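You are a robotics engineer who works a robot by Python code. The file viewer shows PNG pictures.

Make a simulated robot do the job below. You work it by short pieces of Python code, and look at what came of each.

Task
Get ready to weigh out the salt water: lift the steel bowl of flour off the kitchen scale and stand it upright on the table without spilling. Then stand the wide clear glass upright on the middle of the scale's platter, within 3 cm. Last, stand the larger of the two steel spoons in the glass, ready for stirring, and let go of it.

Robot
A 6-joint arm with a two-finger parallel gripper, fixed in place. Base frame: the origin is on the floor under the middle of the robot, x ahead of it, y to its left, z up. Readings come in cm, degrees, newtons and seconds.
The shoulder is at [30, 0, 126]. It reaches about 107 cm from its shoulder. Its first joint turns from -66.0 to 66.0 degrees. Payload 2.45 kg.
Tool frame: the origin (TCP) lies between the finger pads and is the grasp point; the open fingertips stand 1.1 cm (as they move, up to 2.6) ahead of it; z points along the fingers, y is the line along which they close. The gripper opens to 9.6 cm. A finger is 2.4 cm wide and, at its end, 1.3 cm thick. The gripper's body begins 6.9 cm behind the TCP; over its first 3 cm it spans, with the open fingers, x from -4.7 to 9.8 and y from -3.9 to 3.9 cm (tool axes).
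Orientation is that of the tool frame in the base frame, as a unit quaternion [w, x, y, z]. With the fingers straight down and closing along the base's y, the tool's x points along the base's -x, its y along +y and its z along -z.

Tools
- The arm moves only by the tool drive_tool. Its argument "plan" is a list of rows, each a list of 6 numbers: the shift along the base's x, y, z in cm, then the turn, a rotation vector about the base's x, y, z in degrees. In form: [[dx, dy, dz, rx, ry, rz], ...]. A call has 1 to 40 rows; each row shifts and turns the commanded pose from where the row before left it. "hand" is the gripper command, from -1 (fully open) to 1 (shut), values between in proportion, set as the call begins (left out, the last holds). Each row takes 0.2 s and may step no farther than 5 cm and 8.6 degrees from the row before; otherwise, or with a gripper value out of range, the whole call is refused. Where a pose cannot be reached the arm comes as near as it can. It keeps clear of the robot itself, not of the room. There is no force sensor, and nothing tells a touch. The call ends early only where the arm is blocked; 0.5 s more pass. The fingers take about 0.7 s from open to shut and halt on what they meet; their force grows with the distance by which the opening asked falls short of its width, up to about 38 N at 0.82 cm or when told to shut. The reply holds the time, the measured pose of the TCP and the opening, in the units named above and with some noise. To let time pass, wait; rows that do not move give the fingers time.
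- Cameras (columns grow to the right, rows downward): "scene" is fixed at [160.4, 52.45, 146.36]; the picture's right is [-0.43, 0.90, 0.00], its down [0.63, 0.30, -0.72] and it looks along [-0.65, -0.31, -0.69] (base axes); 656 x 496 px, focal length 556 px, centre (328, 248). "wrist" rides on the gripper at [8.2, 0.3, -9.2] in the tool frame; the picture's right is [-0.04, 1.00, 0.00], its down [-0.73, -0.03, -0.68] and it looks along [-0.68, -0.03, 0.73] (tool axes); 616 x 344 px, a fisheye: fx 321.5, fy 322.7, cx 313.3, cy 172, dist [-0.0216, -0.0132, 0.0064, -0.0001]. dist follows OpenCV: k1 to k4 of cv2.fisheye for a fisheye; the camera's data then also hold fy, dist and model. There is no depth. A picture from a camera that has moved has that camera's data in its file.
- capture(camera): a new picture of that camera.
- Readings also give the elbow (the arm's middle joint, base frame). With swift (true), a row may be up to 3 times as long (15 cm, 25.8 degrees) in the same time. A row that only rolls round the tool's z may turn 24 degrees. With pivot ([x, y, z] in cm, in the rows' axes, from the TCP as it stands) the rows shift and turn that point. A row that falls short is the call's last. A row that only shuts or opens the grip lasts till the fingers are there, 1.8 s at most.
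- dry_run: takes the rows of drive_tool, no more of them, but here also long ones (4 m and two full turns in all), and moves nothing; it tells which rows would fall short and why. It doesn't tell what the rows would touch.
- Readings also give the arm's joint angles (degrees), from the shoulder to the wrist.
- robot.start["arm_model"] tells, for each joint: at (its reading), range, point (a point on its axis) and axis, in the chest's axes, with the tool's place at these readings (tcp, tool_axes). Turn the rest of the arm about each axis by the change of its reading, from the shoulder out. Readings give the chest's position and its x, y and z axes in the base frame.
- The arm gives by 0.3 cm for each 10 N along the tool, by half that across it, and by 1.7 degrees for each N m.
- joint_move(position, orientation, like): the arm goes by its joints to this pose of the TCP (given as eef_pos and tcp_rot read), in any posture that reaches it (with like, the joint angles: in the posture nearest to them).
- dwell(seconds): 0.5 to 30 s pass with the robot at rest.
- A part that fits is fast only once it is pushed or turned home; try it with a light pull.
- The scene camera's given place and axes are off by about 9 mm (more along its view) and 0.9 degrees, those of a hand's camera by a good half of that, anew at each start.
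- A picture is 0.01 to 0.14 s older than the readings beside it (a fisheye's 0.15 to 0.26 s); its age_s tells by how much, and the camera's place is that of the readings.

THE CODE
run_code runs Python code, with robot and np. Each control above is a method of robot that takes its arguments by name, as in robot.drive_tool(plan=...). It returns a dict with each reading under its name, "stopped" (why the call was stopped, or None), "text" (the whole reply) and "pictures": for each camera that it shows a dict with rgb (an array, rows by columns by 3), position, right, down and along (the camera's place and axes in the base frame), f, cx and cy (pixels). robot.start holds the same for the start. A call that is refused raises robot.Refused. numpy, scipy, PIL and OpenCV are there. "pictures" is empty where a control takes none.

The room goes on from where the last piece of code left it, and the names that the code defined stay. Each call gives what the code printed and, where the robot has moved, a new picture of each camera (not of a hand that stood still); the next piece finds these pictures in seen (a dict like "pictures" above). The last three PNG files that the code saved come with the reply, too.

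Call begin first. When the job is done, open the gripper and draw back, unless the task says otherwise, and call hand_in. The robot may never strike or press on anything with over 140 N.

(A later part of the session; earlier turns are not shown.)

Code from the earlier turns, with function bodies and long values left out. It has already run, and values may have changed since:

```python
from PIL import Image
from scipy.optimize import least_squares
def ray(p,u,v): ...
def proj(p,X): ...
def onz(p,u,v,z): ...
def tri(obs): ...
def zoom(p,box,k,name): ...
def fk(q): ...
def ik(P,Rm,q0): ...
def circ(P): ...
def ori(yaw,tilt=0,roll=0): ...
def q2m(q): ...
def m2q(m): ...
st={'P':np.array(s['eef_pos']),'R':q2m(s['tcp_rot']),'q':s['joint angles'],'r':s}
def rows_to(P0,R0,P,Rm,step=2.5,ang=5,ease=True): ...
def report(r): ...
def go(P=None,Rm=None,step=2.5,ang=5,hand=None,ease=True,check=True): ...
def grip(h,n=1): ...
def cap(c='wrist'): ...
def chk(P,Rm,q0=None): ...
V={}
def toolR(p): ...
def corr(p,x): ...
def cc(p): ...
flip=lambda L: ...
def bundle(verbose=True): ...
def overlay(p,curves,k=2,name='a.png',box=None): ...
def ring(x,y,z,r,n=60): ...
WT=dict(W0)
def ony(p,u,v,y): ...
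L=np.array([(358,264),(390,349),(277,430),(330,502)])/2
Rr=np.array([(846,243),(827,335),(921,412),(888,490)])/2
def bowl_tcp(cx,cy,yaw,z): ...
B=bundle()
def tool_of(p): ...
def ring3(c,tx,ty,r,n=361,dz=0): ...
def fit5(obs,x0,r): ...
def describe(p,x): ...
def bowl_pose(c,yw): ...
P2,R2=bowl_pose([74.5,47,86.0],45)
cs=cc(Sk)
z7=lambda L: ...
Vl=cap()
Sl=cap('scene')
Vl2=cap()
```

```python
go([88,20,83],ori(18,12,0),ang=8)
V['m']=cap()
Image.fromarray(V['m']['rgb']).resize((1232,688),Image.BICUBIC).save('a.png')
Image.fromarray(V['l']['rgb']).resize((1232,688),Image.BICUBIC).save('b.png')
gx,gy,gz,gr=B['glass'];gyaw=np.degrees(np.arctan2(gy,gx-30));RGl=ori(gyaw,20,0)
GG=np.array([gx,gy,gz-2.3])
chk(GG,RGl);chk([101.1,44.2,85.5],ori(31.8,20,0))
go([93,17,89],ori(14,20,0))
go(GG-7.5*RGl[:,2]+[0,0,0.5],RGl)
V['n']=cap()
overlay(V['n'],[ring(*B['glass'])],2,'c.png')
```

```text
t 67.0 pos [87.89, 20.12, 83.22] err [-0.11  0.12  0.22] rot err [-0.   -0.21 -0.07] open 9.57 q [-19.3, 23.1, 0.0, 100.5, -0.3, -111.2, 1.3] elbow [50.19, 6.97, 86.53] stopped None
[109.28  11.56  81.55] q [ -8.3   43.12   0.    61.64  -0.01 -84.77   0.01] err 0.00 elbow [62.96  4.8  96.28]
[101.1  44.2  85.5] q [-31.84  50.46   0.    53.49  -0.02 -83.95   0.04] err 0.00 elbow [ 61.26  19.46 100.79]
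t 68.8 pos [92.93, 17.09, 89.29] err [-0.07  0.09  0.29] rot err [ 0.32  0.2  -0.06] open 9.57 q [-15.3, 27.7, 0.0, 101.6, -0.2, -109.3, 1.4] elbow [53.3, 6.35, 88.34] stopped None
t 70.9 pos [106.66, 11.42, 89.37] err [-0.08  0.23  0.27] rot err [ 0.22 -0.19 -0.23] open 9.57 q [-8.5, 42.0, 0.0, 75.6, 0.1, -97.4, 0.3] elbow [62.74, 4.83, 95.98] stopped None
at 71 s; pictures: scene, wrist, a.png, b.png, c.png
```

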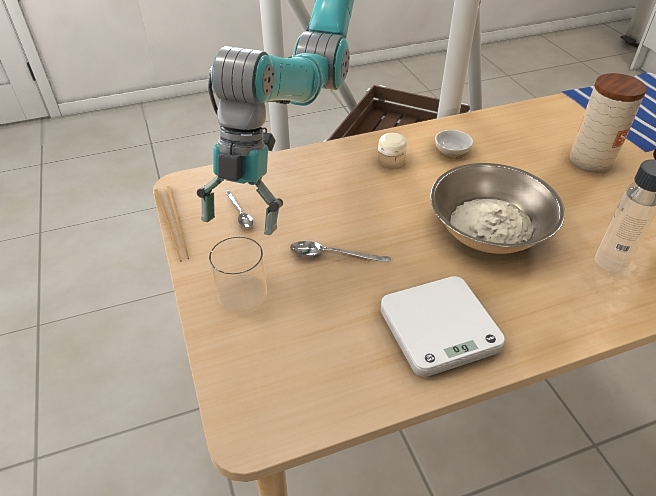

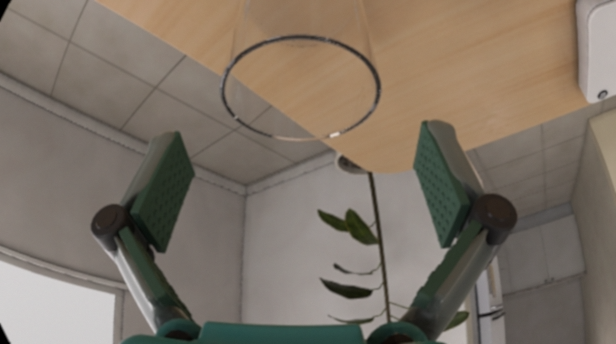

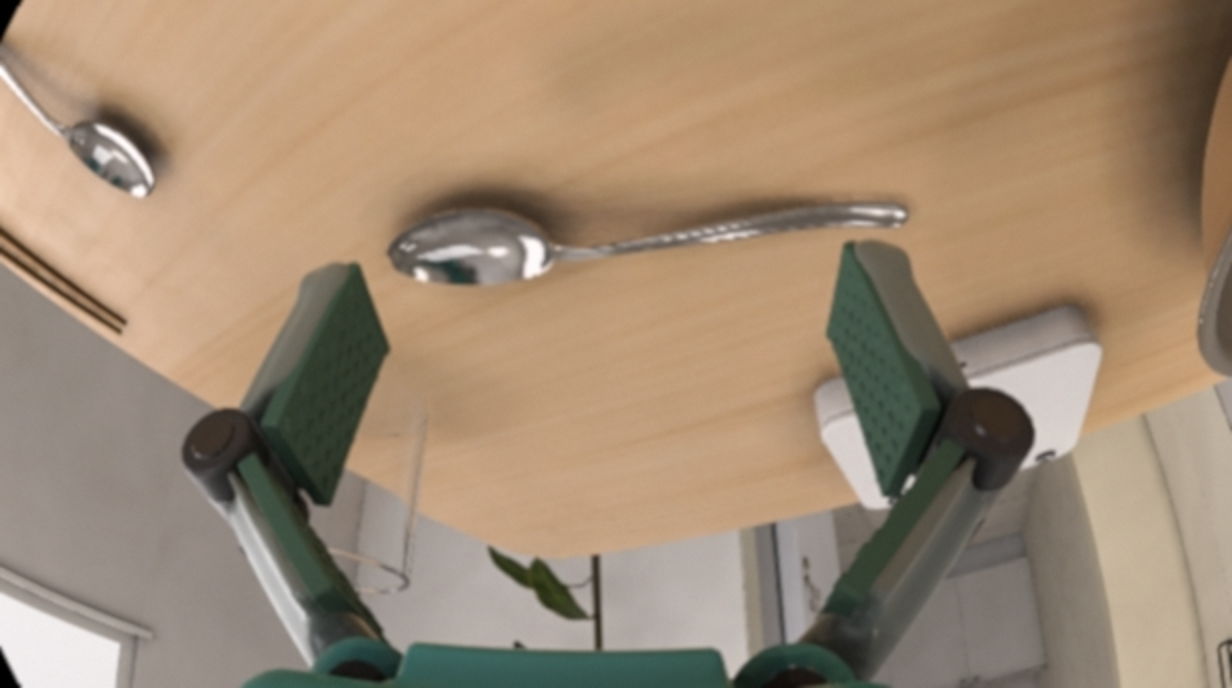

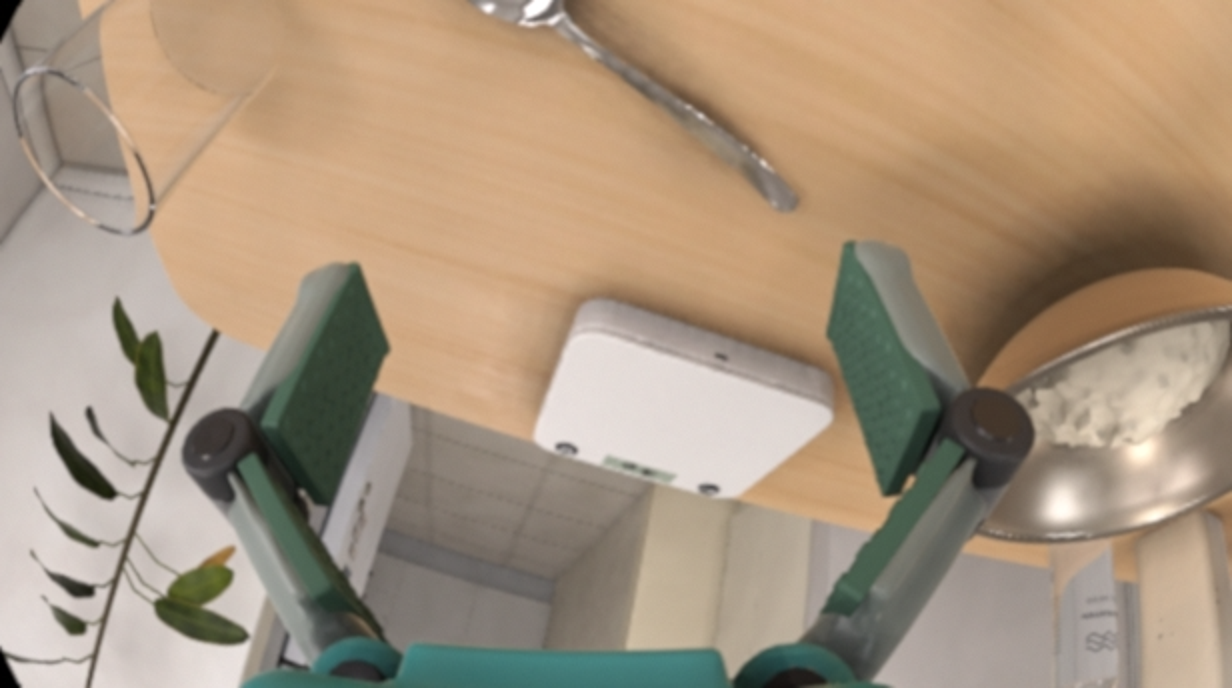

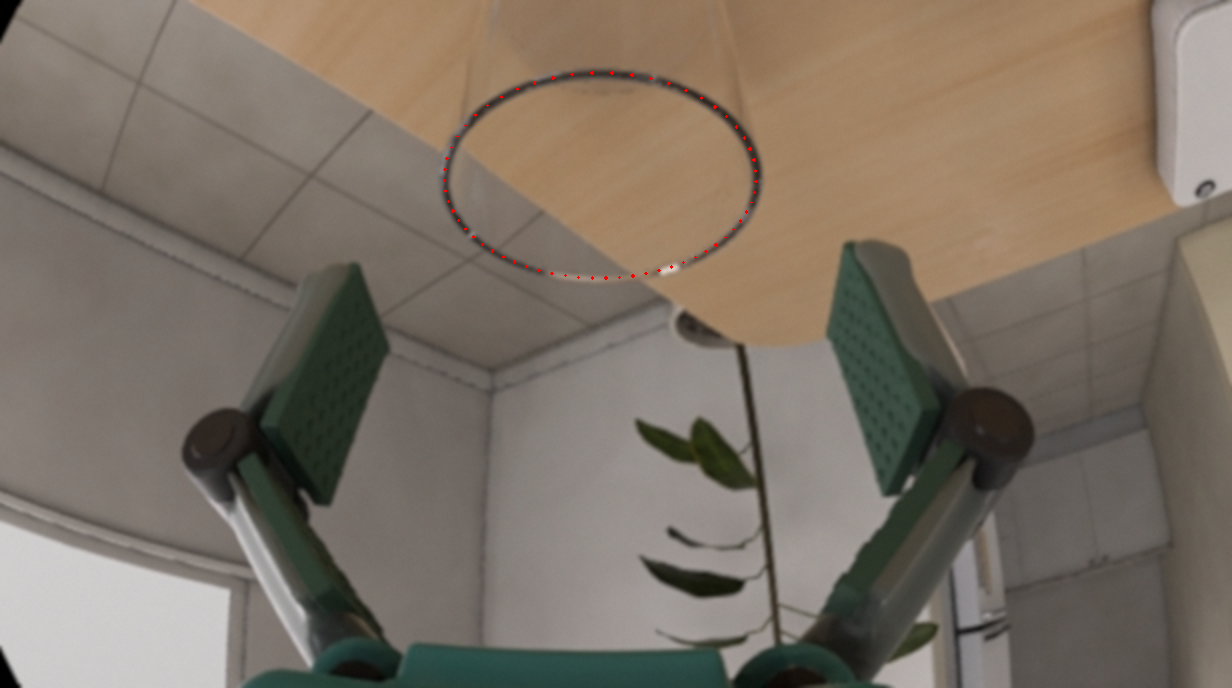

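```python
cw=cc(WT)
def asym(y0): return np.concatenate([(ony(cw,*a,y0[0]-4.79)-ony(cw,*b,y0[0]+4.79))[[0,2]] for a,b in zip(L,Rr)])
y0=least_squares(asym,[0.]).x[0];print('finger midplane',y0,[ony(cw,*a,y0-4.79) for a in L])
Pm,Rm=tool_of(V['n']);print('glass centre in tool',Rm.T@(np.array([gx,gy,gz])-Pm))
GG2=GG-(y0+0.15)*RGl[:,1]-[0,0,0.2]
go(GG2+[0,0,4.2],RGl,step=1.5)
V['o']=cap()
Pm,Rm=tool_of(V['o']);print('glass centre in tool',Rm.T@(np.array([gx,gy,gz])-Pm))
overlay(V['o'],[ring(*B['glass'])],2,'c.png')
```

```text
finger midplane -0.2223704324934439 [array([ 1.21, -5.01,  0.58]), array([-1.13, -5.01,  0.58]), array([ 1.29, -5.01, -3.77]), array([-0.84, -5.01, -3.66])]
glass centre in tool [-0.78 -0.46  6.09]
t 72.5 pos [109.12, 11.74, 85.73] err [-0.15  0.11  0.18] rot err [ 0.21 -0.31 -0.11] open 9.57 q [-8.5, 43.7, 0.0, 67.0, 0.0, -90.3, 0.3] elbow [63.43, 4.99, 96.95] stopped None
glass centre in tool [ 0.34 -0.31  1.77]
at 73 s; pictures: scene, wrist, c.png
```

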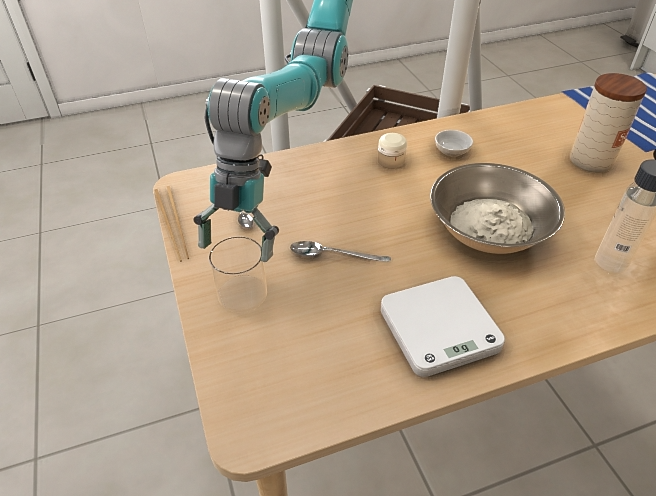

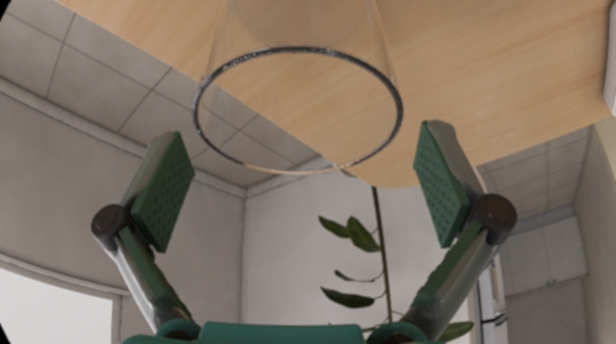

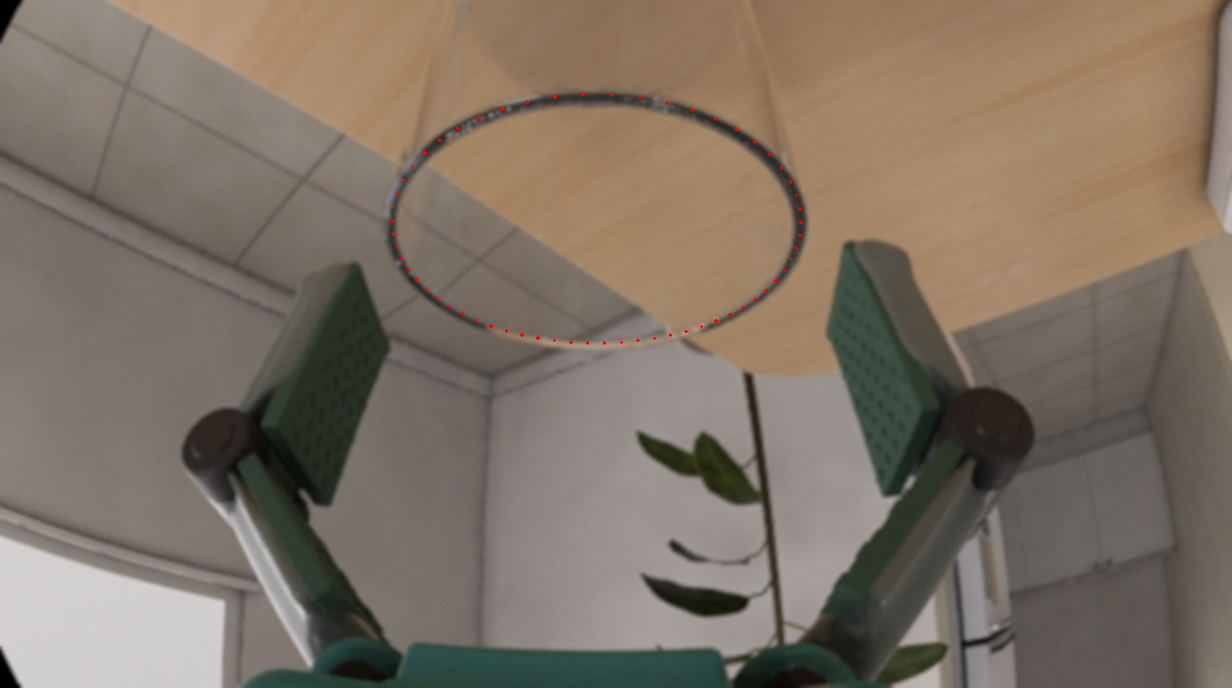

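```python
GG3=GG2-0.09*RGl[:,1]+0.35*np.array([np.cos(np.radians(gyaw)),np.sin(np.radians(gyaw)),0])
go(GG3+[0,0,4.2],RGl)
go(GG3,RGl,step=0.8)
V['p']=cap()
Pm,Rm=tool_of(V['p']);print('glass centre in tool',Rm.T@(np.array([gx,gy,gz])-Pm))
overlay(V['p'],[ring(*B['glass'])],2,'c.png')
zoom(cap('scene'),(170,170,320,330),5,'b.png')
```

```text
t 73.0 pos [109.33, 11.71, 85.74] err [-0.29  0.11  0.19] rot err [ 0.21 -0.31 -0.11] open 9.57 q [-8.4, 44.0, 0.0, 66.4, 0.1, -90.1, 0.2] elbow [63.56, 4.99, 96.69] stopped None
t 75.1 pos [109.46, 11.6, 81.43] err [-0.16  0.    0.08] rot err [ 0.21 -0.31 -0.11] open 9.57 q [-8.3, 42.9, 0.0, 62.3, 0.1, -84.9, 0.2] elbow [63.0, 4.67, 96.21] stopped None
glass centre in tool [-0.75 -0.23 -2.12]
at 75 s; pictures: scene, wrist, c.png, b.png
```

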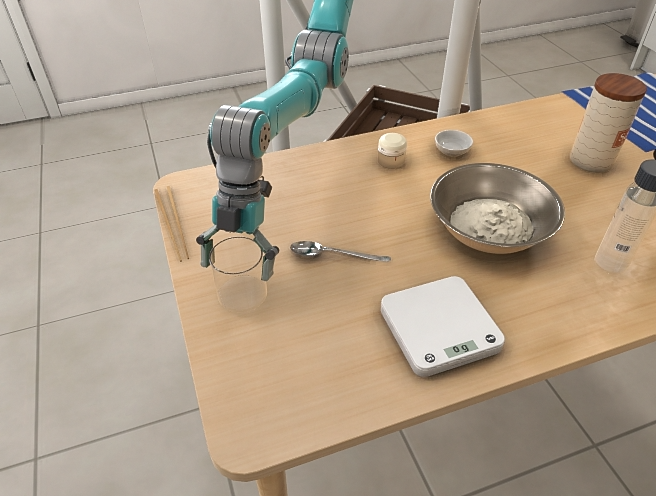

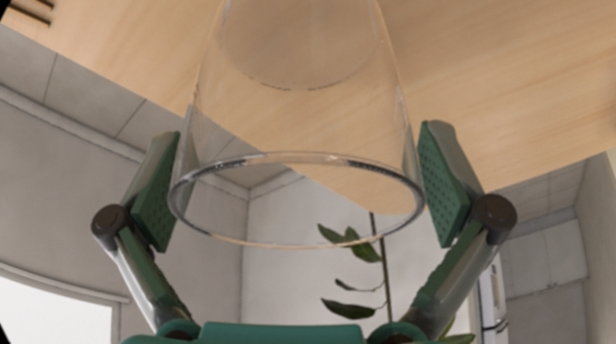

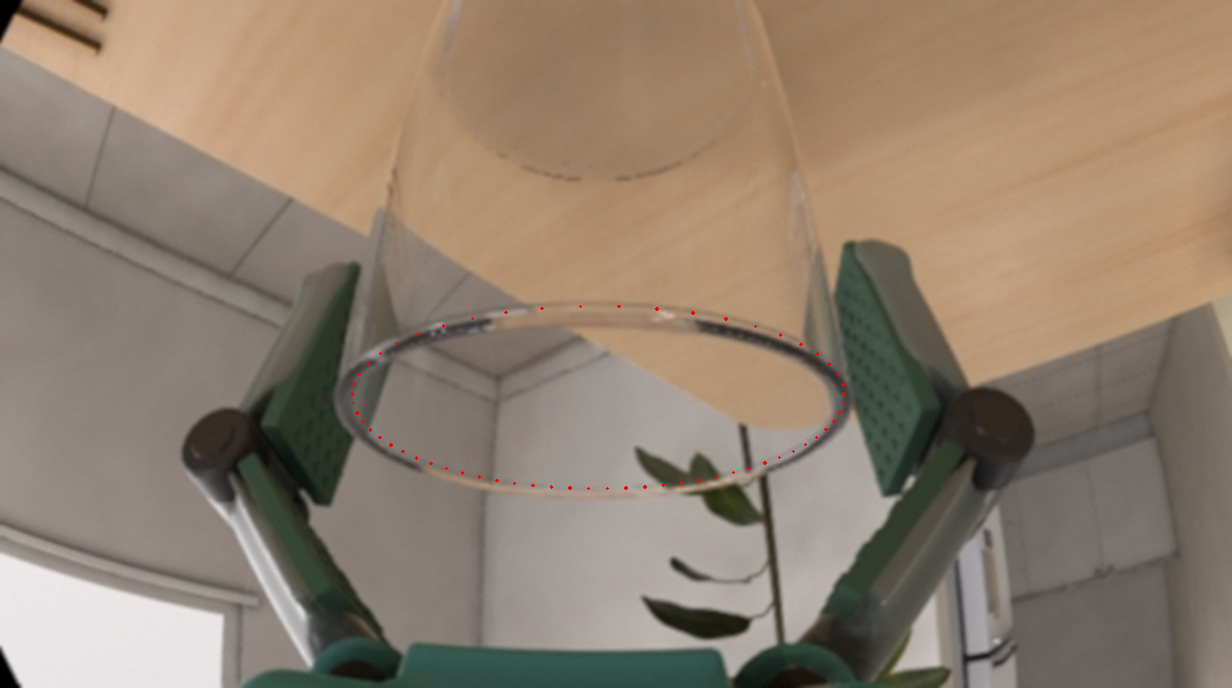

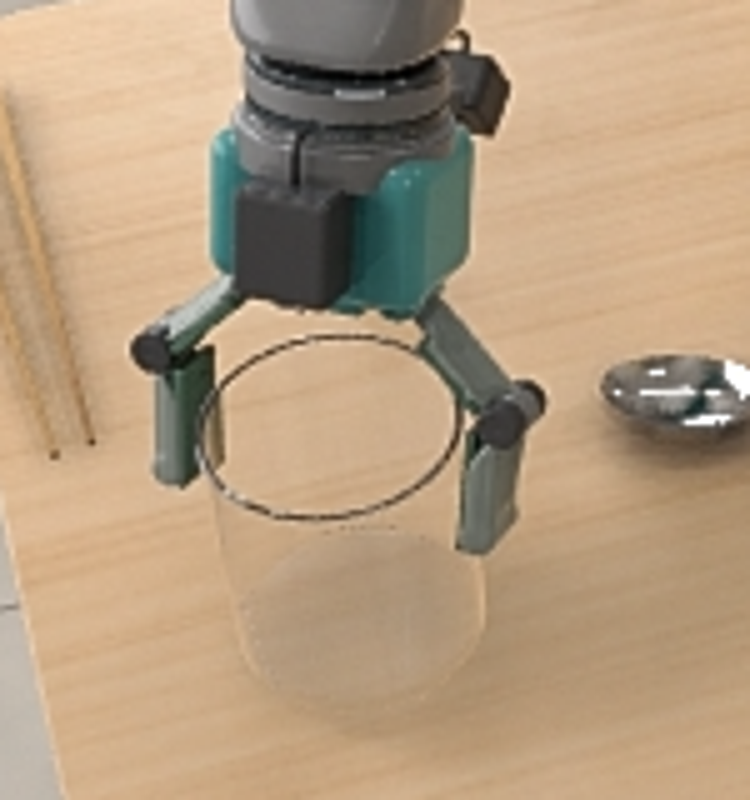

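```python
grip(1-8.05/4.8,4)
Vq=cap()
go(GG3+[0,0,1.0],step=0.4)
for i in range(3):
    r=robot.dwell(seconds=0.5);print(r['time_s'],r['opening'])
Vr=cap()
Image.fromarray(Vq['rgb']).resize((1232,688),Image.BICUBIC).save('a.png')
Image.fromarray(Vr['rgb']).resize((1232,688),Image.BICUBIC).save('b.png')
zoom(cap('scene'),(170,170,320,330),5,'c.png')
```

```text
t 76.7 pos [109.52, 11.77, 81.68] err [-0.1   0.17  0.33] rot err [ 0.2  -0.19 -0.11] open 8.63 q [-8.3, 42.9, 0.0, 62.4, 0.2, -85.0, 0.1] elbow [62.82, 4.83, 96.24] stopped None
t 78.1 pos [109.45, 11.69, 82.32] err [-0.17  0.09 -0.03] rot err [ 0.2  -0.19 -0.11] open 8.63 q [-8.3, 43.1, 0.0, 63.2, 0.2, -86.1, 0.1] elbow [63.12, 4.76, 96.39] stopped None
78.6 8.63
79.1 8.63
79.6 8.63
at 80 s; pictures: scene, wrist, a.png, b.png, c.png
```

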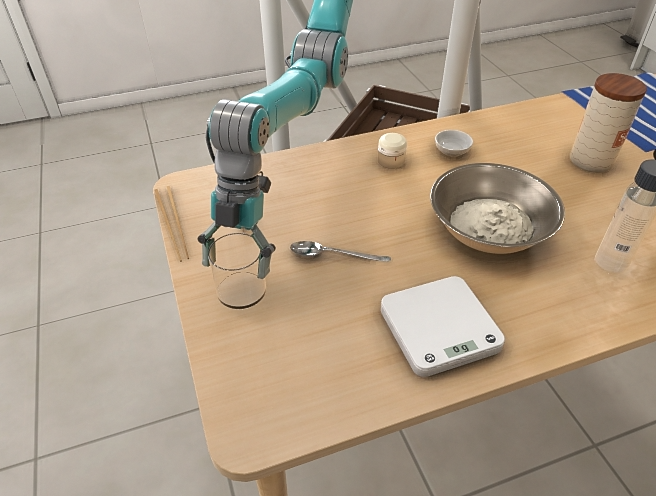

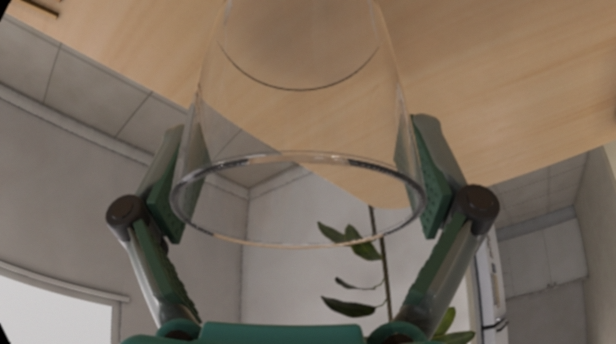

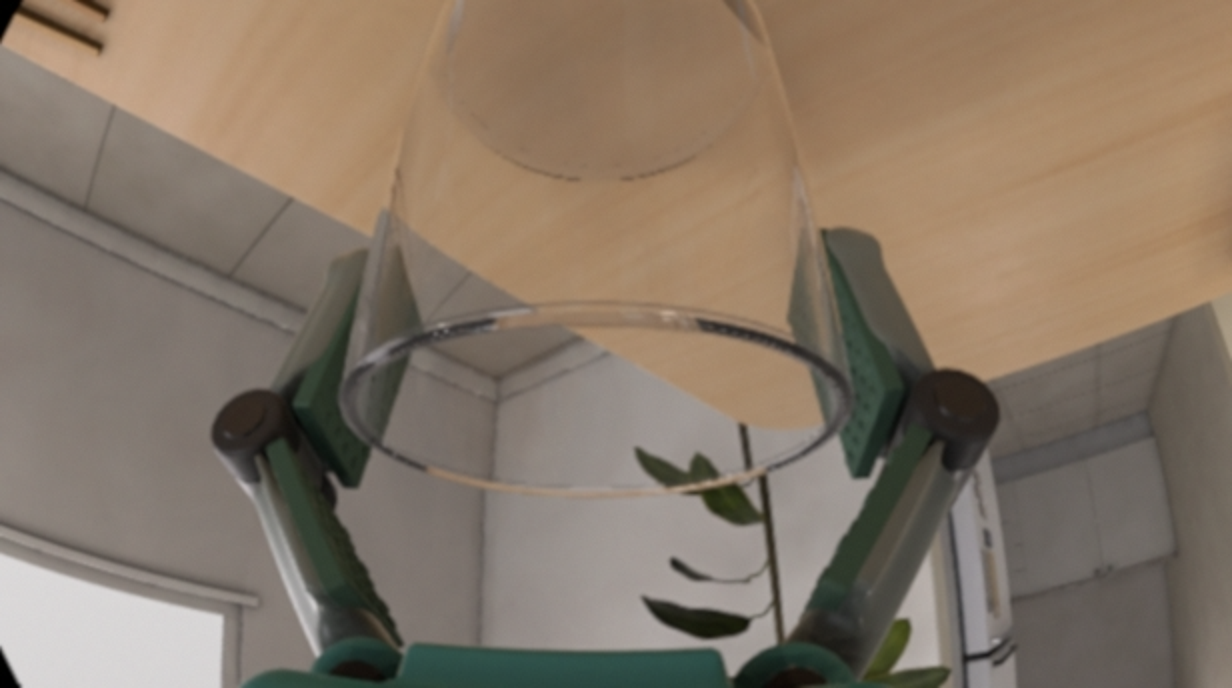

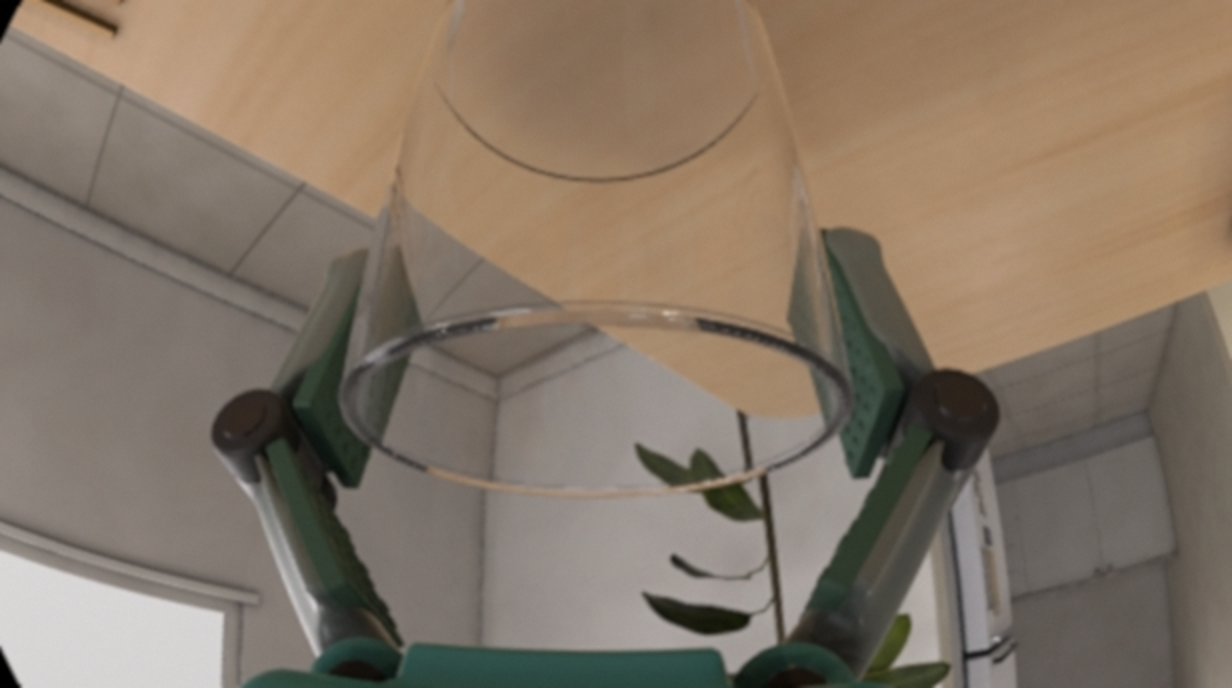

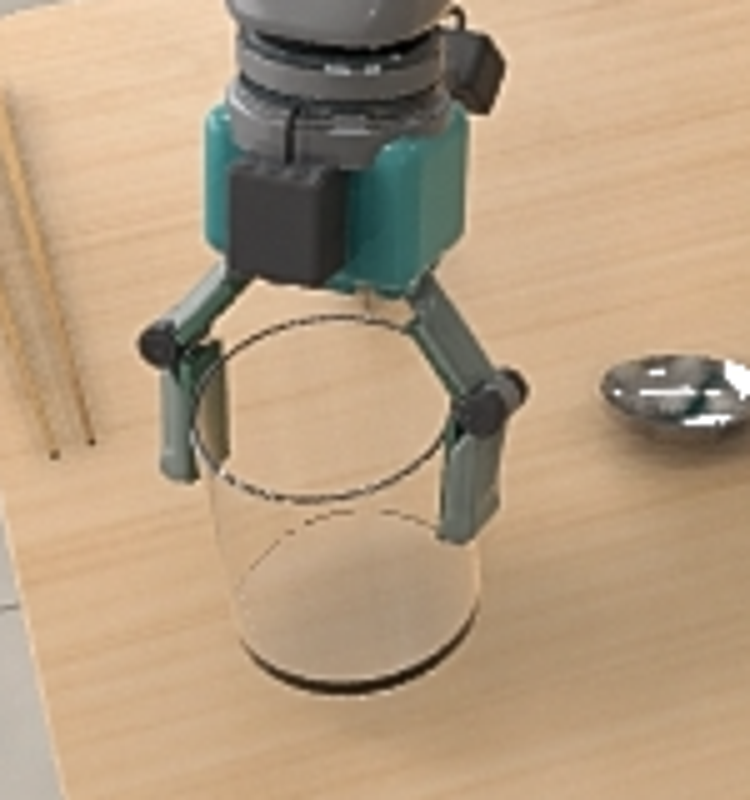

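```python
go([107.8,23,GG3[2]+1.3],ori(16.5,20,0),step=1.5,ang=3)
go([106.3,28,GG3[2]+3.9],ori(20,20,0),step=1.2,ang=3)
tg=np.array([101.15,44.2]);syaw=31.8
PS=np.r_[tg+0.33*np.array([np.cos(np.radians(syaw)),np.sin(np.radians(syaw))]),GG3[2]+2.75]
go(PS+[0,0,1.15],ori(syaw,20,0),step=1.5,ang=3)
Vs=cap();Ss=cap('scene')
overlay(Ss,[ring(*tg,76.75,4.3),ring(*tg,gz+2.75+1.15,4.3)],5,'a.png',(360,220,530,390))
```

```text
t 82.2 pos [107.66, 23.17, 82.53] err [-0.14  0.17 -0.12] rot err [0.08 0.1  0.22] open 8.63 q [-16.6, 44.3, 0.0, 61.3, 0.2, -85.3, -0.1] elbow [62.63, 9.65, 96.94] stopped None
t 84.2 pos [106.05, 28.16, 85.22] err [-0.25  0.16 -0.03] rot err [0.03 0.12 0.24] open 8.63 q [-20.3, 45.6, 0.0, 62.7, 0.0, -88.3, 0.1] elbow [62.44, 12.27, 97.9] stopped None
t 87.5 pos [101.4, 44.49, 85.24] err [-0.03  0.12 -0.01] rot err [ 0.42 -0.   -0.02] open 8.63 q [-31.9, 50.3, 0.0, 53.9, 0.3, -83.8, 0.2] elbow [61.48, 19.55, 100.95] stopped None
at 88 s; pictures: scene, wrist, a.png
```

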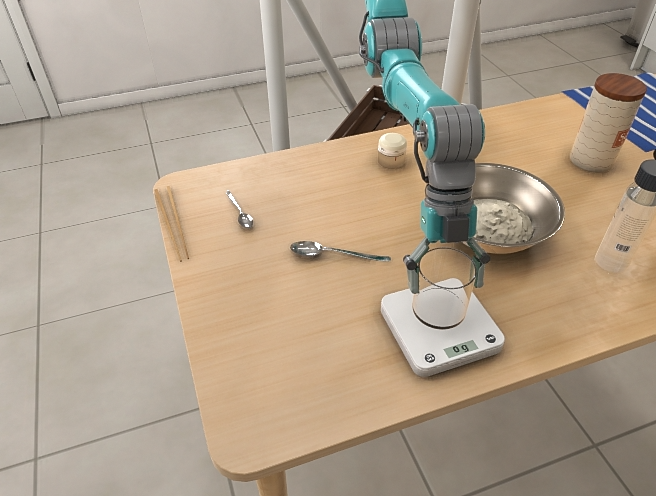

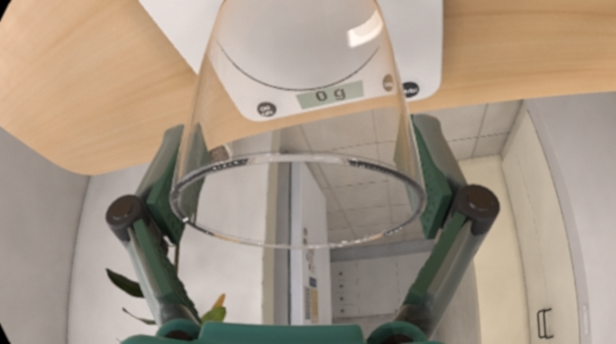

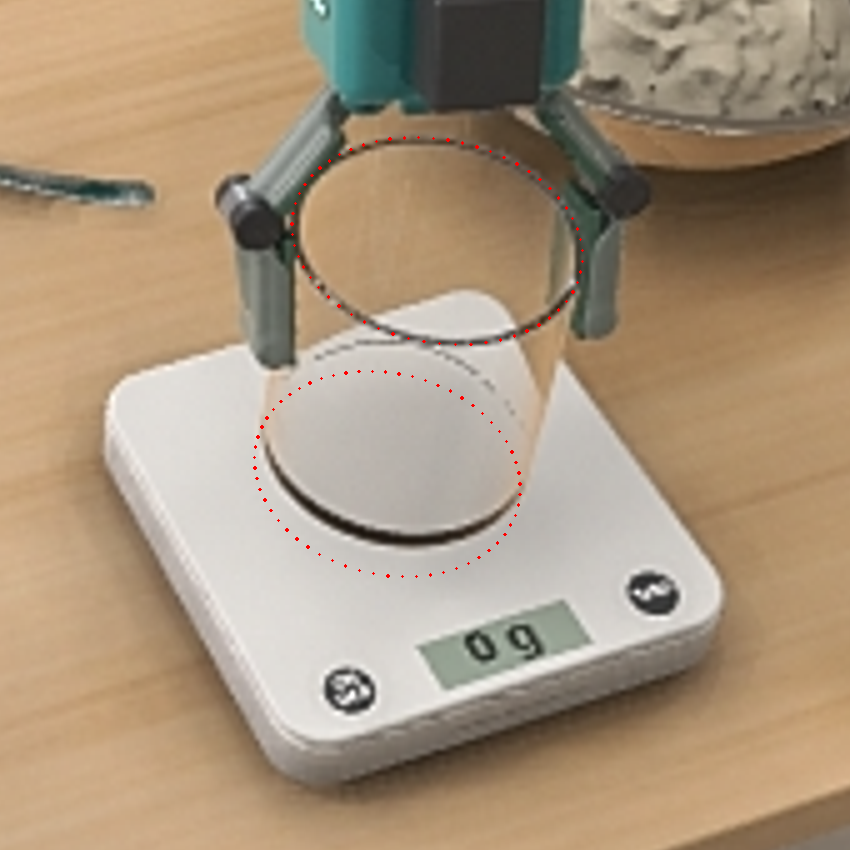

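```python
ims=[]
for dz in (0.45,0.2,0.0):
    go(PS+[0,0,dz],step=0.3)
    robot.dwell(seconds=0.5)
    ims.append(cap('scene')['rgb'][300:380,400:510])
Image.fromarray(np.hstack(ims)).resize((110*4*3,320),Image.BICUBIC).save('a.png')
```

```text
t 88.8 pos [101.21, 44.44, 84.52] err [-0.22  0.07 -0.03] rot err [ 0.42 -0.   -0.02] open 8.63 q [-31.9, 50.1, 0.0, 53.1, 0.3, -82.9, 0.3] elbow [61.04, 19.42, 100.68] stopped None
t 89.8 pos [101.26, 44.57, 84.29] err [-0.17  0.2  -0.01] rot err [ 0.42 -0.   -0.02] open 8.63 q [-32.0, 50.1, 0.0, 52.7, 0.2, -82.5, 0.3] elbow [61.04, 19.42, 100.68] stopped None
t 90.6 pos [101.2, 44.52, 84.31] err [-0.23  0.15  0.21] rot err [ 0.38 -0.13 -0.26] open 8.63 q [-32.0, 50.0, 0.0, 52.9, 0.1, -82.5, 0.3] elbow [61.33, 19.33, 100.35] stopped None
at 91 s; pictures: scene, wrist, a.png
```

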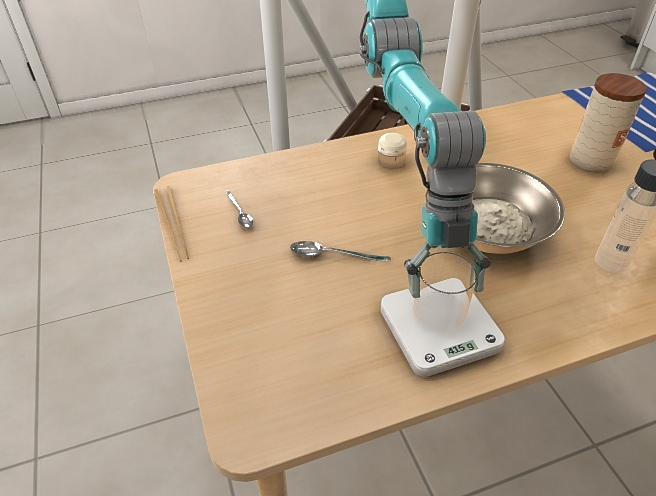

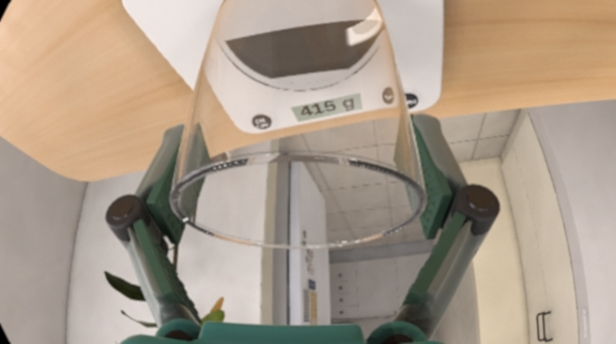

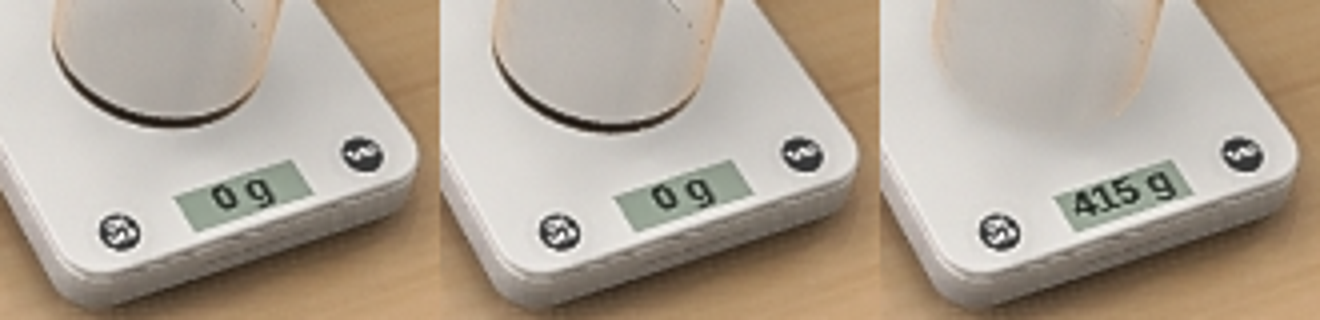

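```python
grip(-1,4)
V['r']=cap()
go(PS+[0,0,4.5],step=0.8)
V['t']=cap()
go(PS+[-4,-2.5,8],step=1.5)
V['u']=cap();Su=cap('scene')
overlay(V['t'],[ring(*tg,gz+2.75,4.26)],2,'a.png')
overlay(V['u'],[ring(*tg,gz+2.75,4.26),ring(*tg,76.75,4.26)],2,'b.png')
overlay(Su,[ring(*tg,76.75,4.3),ring(*tg,gz+2.75,4.26)],5,'c.png',(360,220,530,390))
```

```text
t 92.5 pos [101.35, 44.54, 84.09] err [-0.08  0.17 -0.01] rot err [0.15 0.04 0.05] open 9.62 q [-32.1, 50.2, 0.0, 52.3, 0.0, -82.3, 0.4] elbow [61.06, 19.28, 100.63] stopped None
t 94.6 pos [101.22, 44.59, 88.6] err [-0.21  0.22 -0.  ] rot err [0.15 0.04 0.05] open 9.62 q [-32.0, 51.5, 0.0, 56.4, 0.0, -87.6, 0.3] elbow [61.78, 19.48, 101.25] stopped None
t 96.3 pos [97.26, 42.21, 92.15] err [-0.17  0.34  0.05] rot err [0.15 0.04 0.05] open 9.62 q [-32.1, 46.0, 0.0, 72.5, 0.0, -98.2, 0.4] elbow [59.26, 18.48, 98.01] stopped None
at 96 s; pictures: scene, wrist, a.png, b.png, c.png
```

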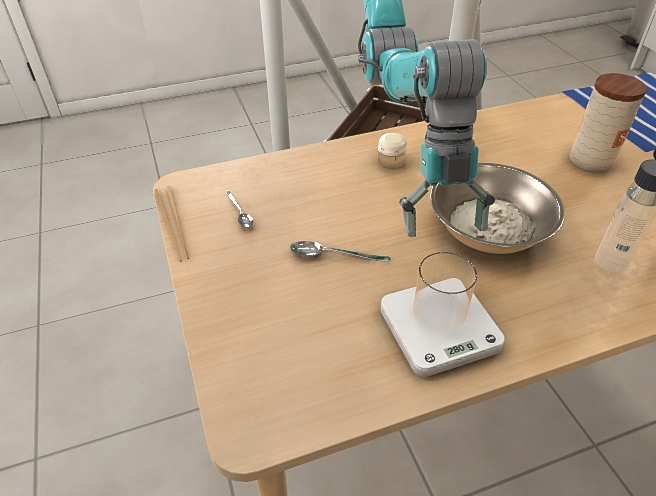

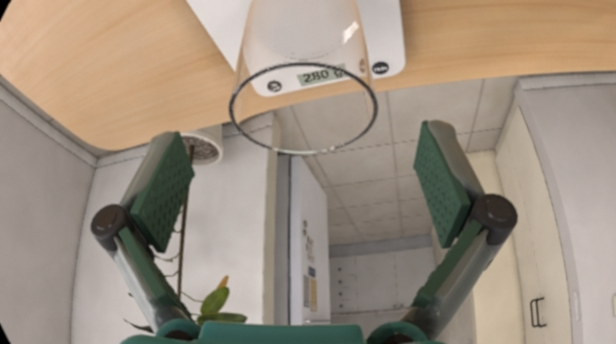

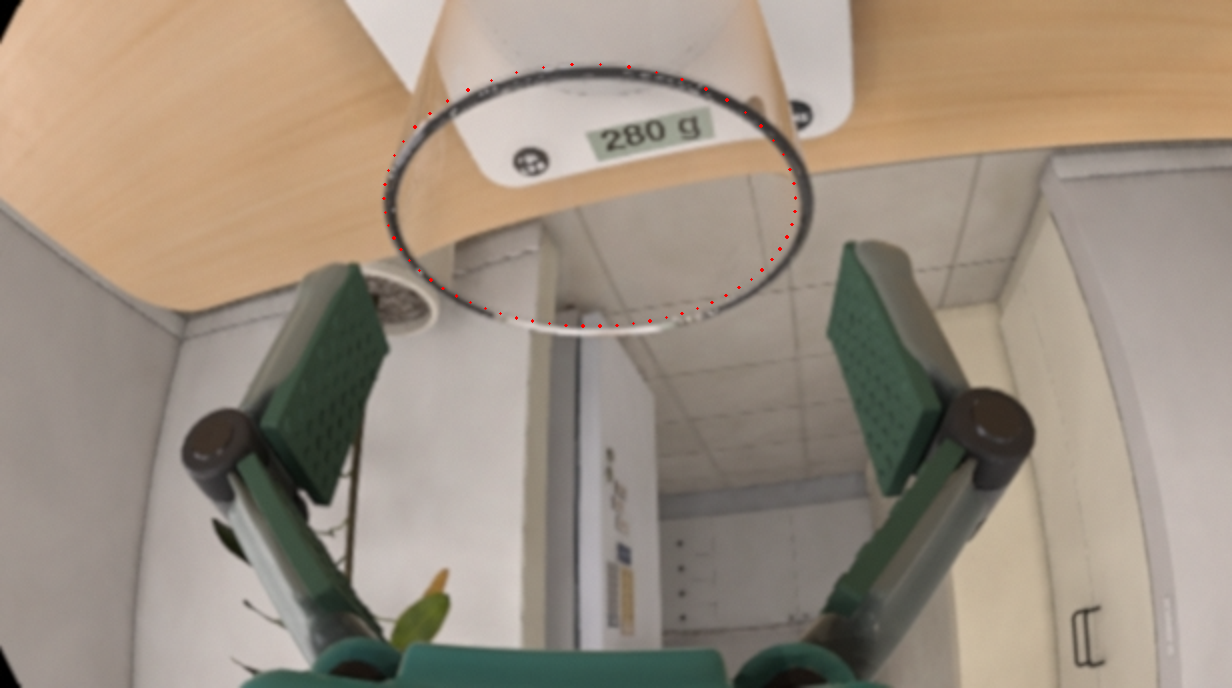

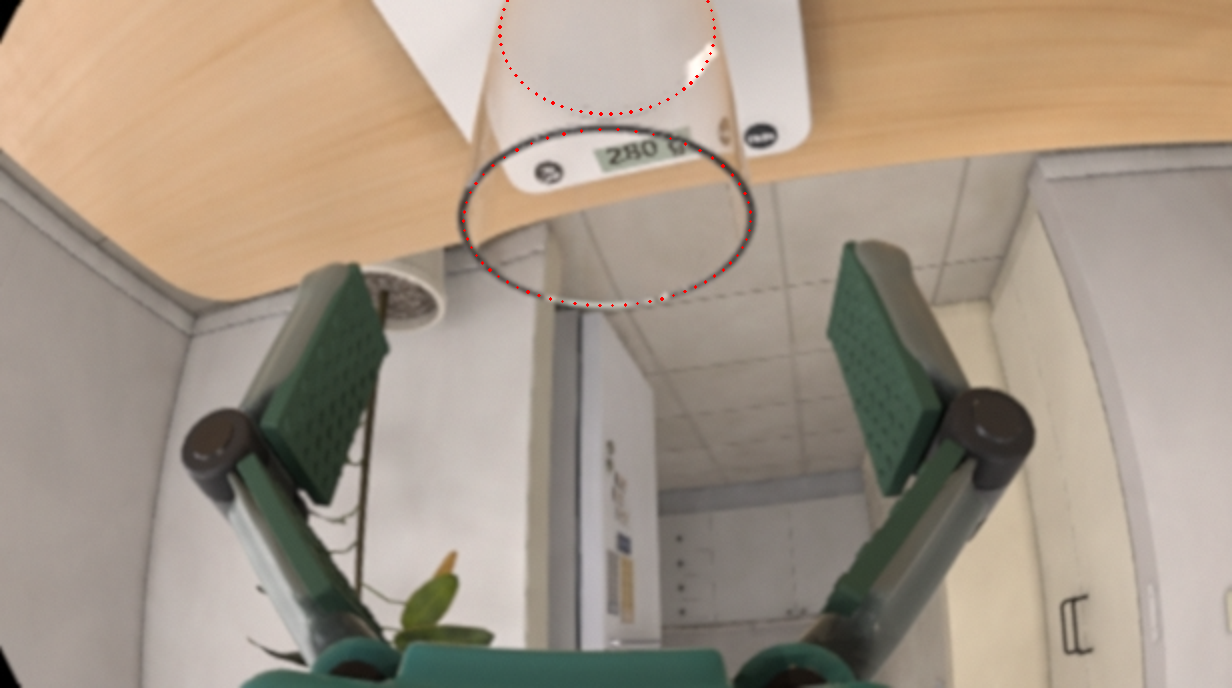

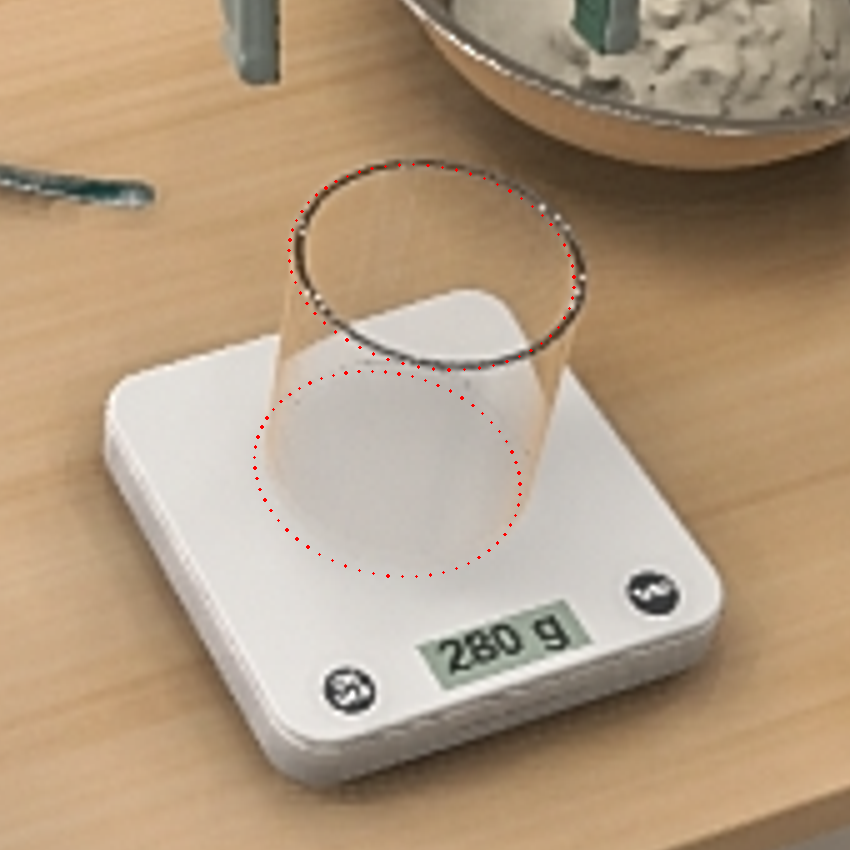

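```python
zoom(Su,(280,230,400,275),10,'a.png')
zoom(V['m'],(180,85,470,160),5,'b.png')
Image.fromarray(V['k']['rgb']).resize((1232,688),Image.BICUBIC).save('c.png')
cm,cl,cC=cc(V['m']),cc(V['l']),cc(V['c'])
print('tip',tri([(cm,388/2,254/2),(cs,290.3,247.7)]))
print('neck',tri([(cm,556/2,253/2),(cl,558/2,18/2),(cs,323,248.5)]))
print('end',tri([(cm,908/2,213/2),(cl,792/2,207/2),(cs,391,259),(cC,851/2,133/2)]))
```

```text
tip (array([96.21, 13.95, 75.14]), [np.float64(0.1958580067793189), np.float64(0.19585800677930496)])
neck (array([94.34, 19.9 , 75.67]), [np.float64(0.12445478729389284), np.float64(0.04581453143187834), np.float64(0.16292126245856098)])
end (array([90.16, 32.03, 74.28]), [np.float64(0.05514146646864827), np.float64(0.14947951067643303), np.float64(0.08876249843324607), np.float64(0.12879492734643294)])
at 96 s; pictures: a.png, b.png, c.png
```

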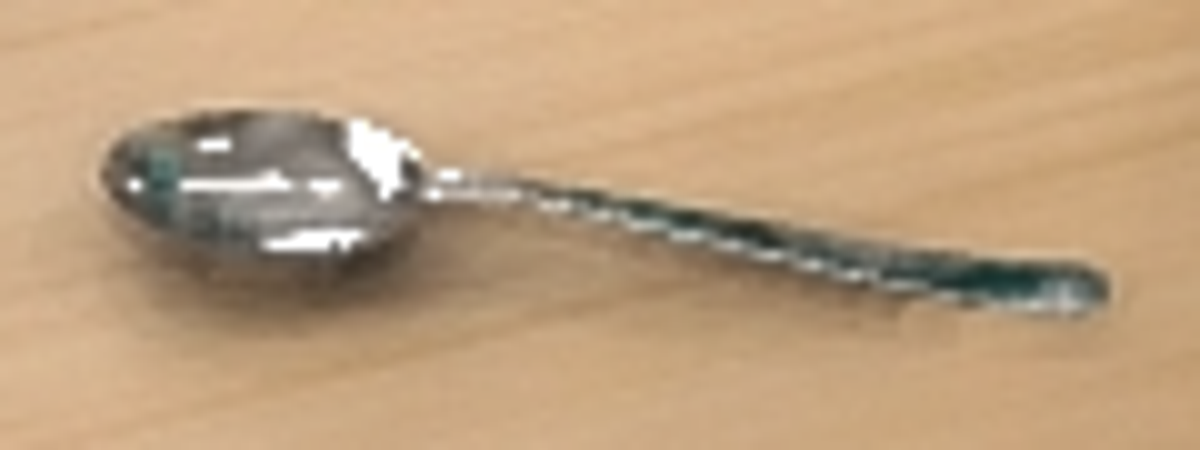

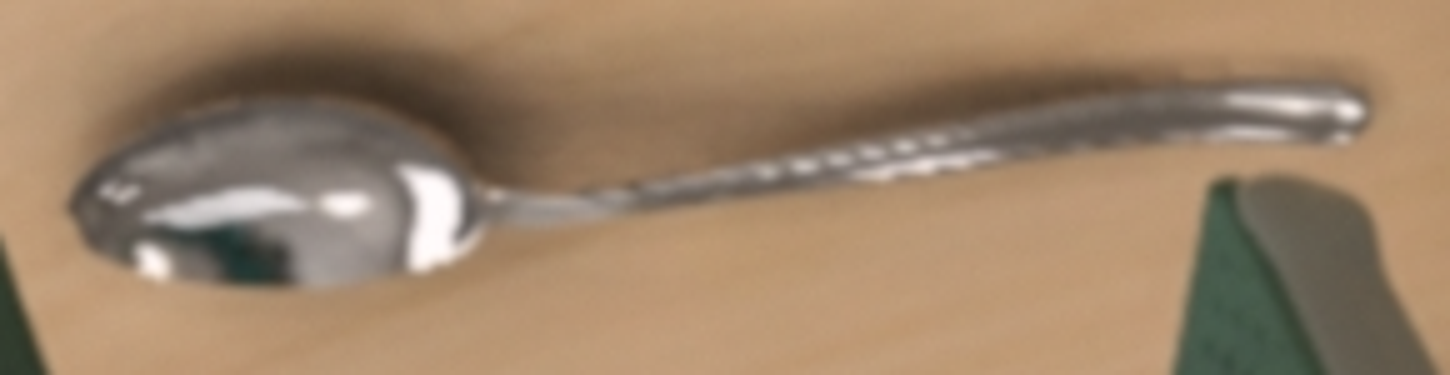

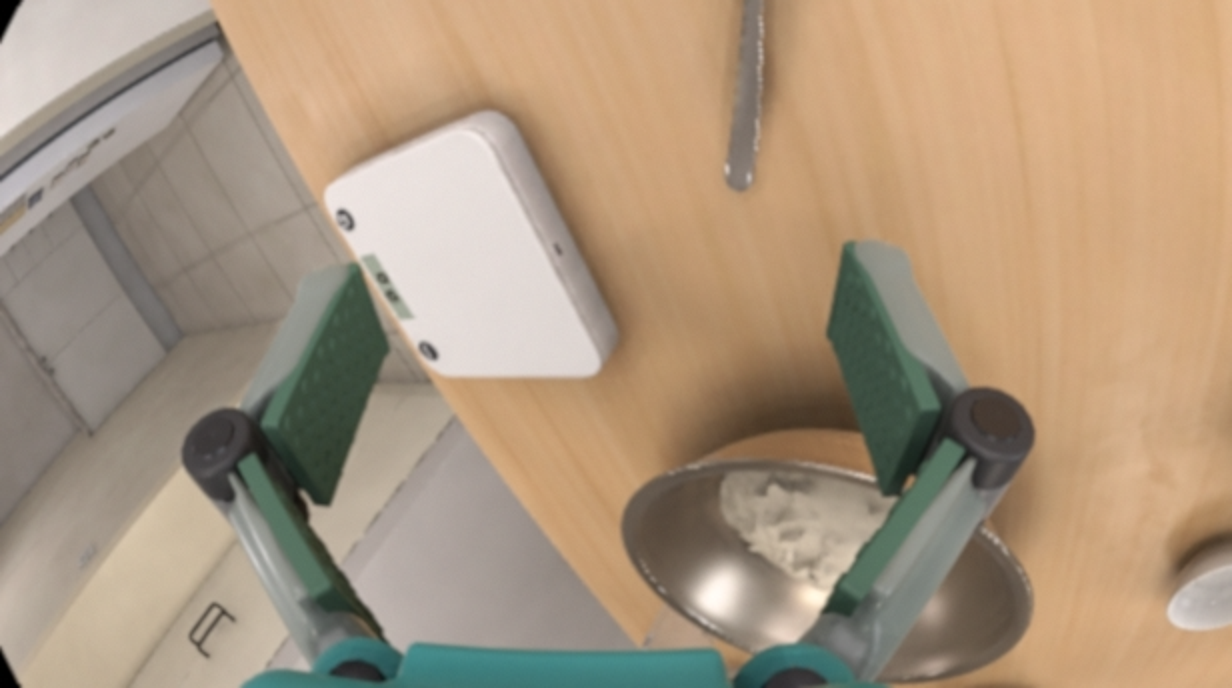

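```python
tip=np.array([96.21,13.95,75.14]);hend=np.array([90.13,32.07,74.3])
sd=(tip-hend);sd[2]=0;SL=np.linalg.norm(sd);sd/=SL;sn=np.array([-sd[1],sd[0],0]);print(SL,sd,sn)
def onplane(p,u,v):
    o,d=ray(p,u,v);X=o+d*((hend-o)@sn)/(d@sn);return (X-hend)@sd,X[2]
mm=np.array([(490,207),(580,208),(700,188),(800,171),(900,155),(1000,140),(1100,122),(1200,114),(1300,113)])/5+[180,85]
ss=np.array([(440,187),(520,190),(620,208),(720,228),(820,250),(920,272),(1020,286),(1080,288)])/10+[280,230]
ll=np.array([(600,55),(650,89),(700,121),(750,161),(785,200)])/2
for nm,p,U in(('m',cm,mm),('s',cs,ss),('l',cl,ll)): print(nm,np.array([onplane(p,*a) for a in U]).T)
ck=cc(V['k'])
for (a,b,z) in [((741,5),(767,5),74.8),((735,90),(762,90),74.4),((725,170),(754,172),74.3)]:
    A=onz(ck,a[0]/2,a[1]/2,z);Bq=onz(ck,b[0]/2,b[1]/2,z);print((A-hend)@sd,(A-hend)@sn,(Bq-hend)@sn)
print('bowl width',[(onz(cs,*(np.array(a)/10+[280,230]),75.2)-hend)@sn for a in[(250,108),(290,258)]])
```

```text
19.112843849097914 [ 0.32 -0.95  0.  ] [0.95 0.32 0.  ]
m [[12.98 11.75 10.13  8.76  7.37  5.93  4.43  2.89  1.31]
 [75.76 75.88 75.62 75.39 75.15 74.92 74.6  74.46 74.44]]
s [[12.54 11.04  9.16  7.28  5.4   3.51  1.63  0.52]
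 [75.51 75.61 75.36 75.05 74.7  74.34 74.2  74.28]]
l [[10.98  8.67  6.14  3.17  0.81]
 [76.05 75.53 74.72 74.2  74.45]]
8.388488737162174 0.7521118622389076 -0.22784375482664432
4.661979059639419 0.7600557307070628 -0.33512480642166986
0.8196221606407597 0.8312081291450986 -0.44729875999071966
bowl width [np.float64(-2.0284967589041663), np.float64(1.8864189686802897)]
at 96 s; pictures: none, as the robot has not moved
```

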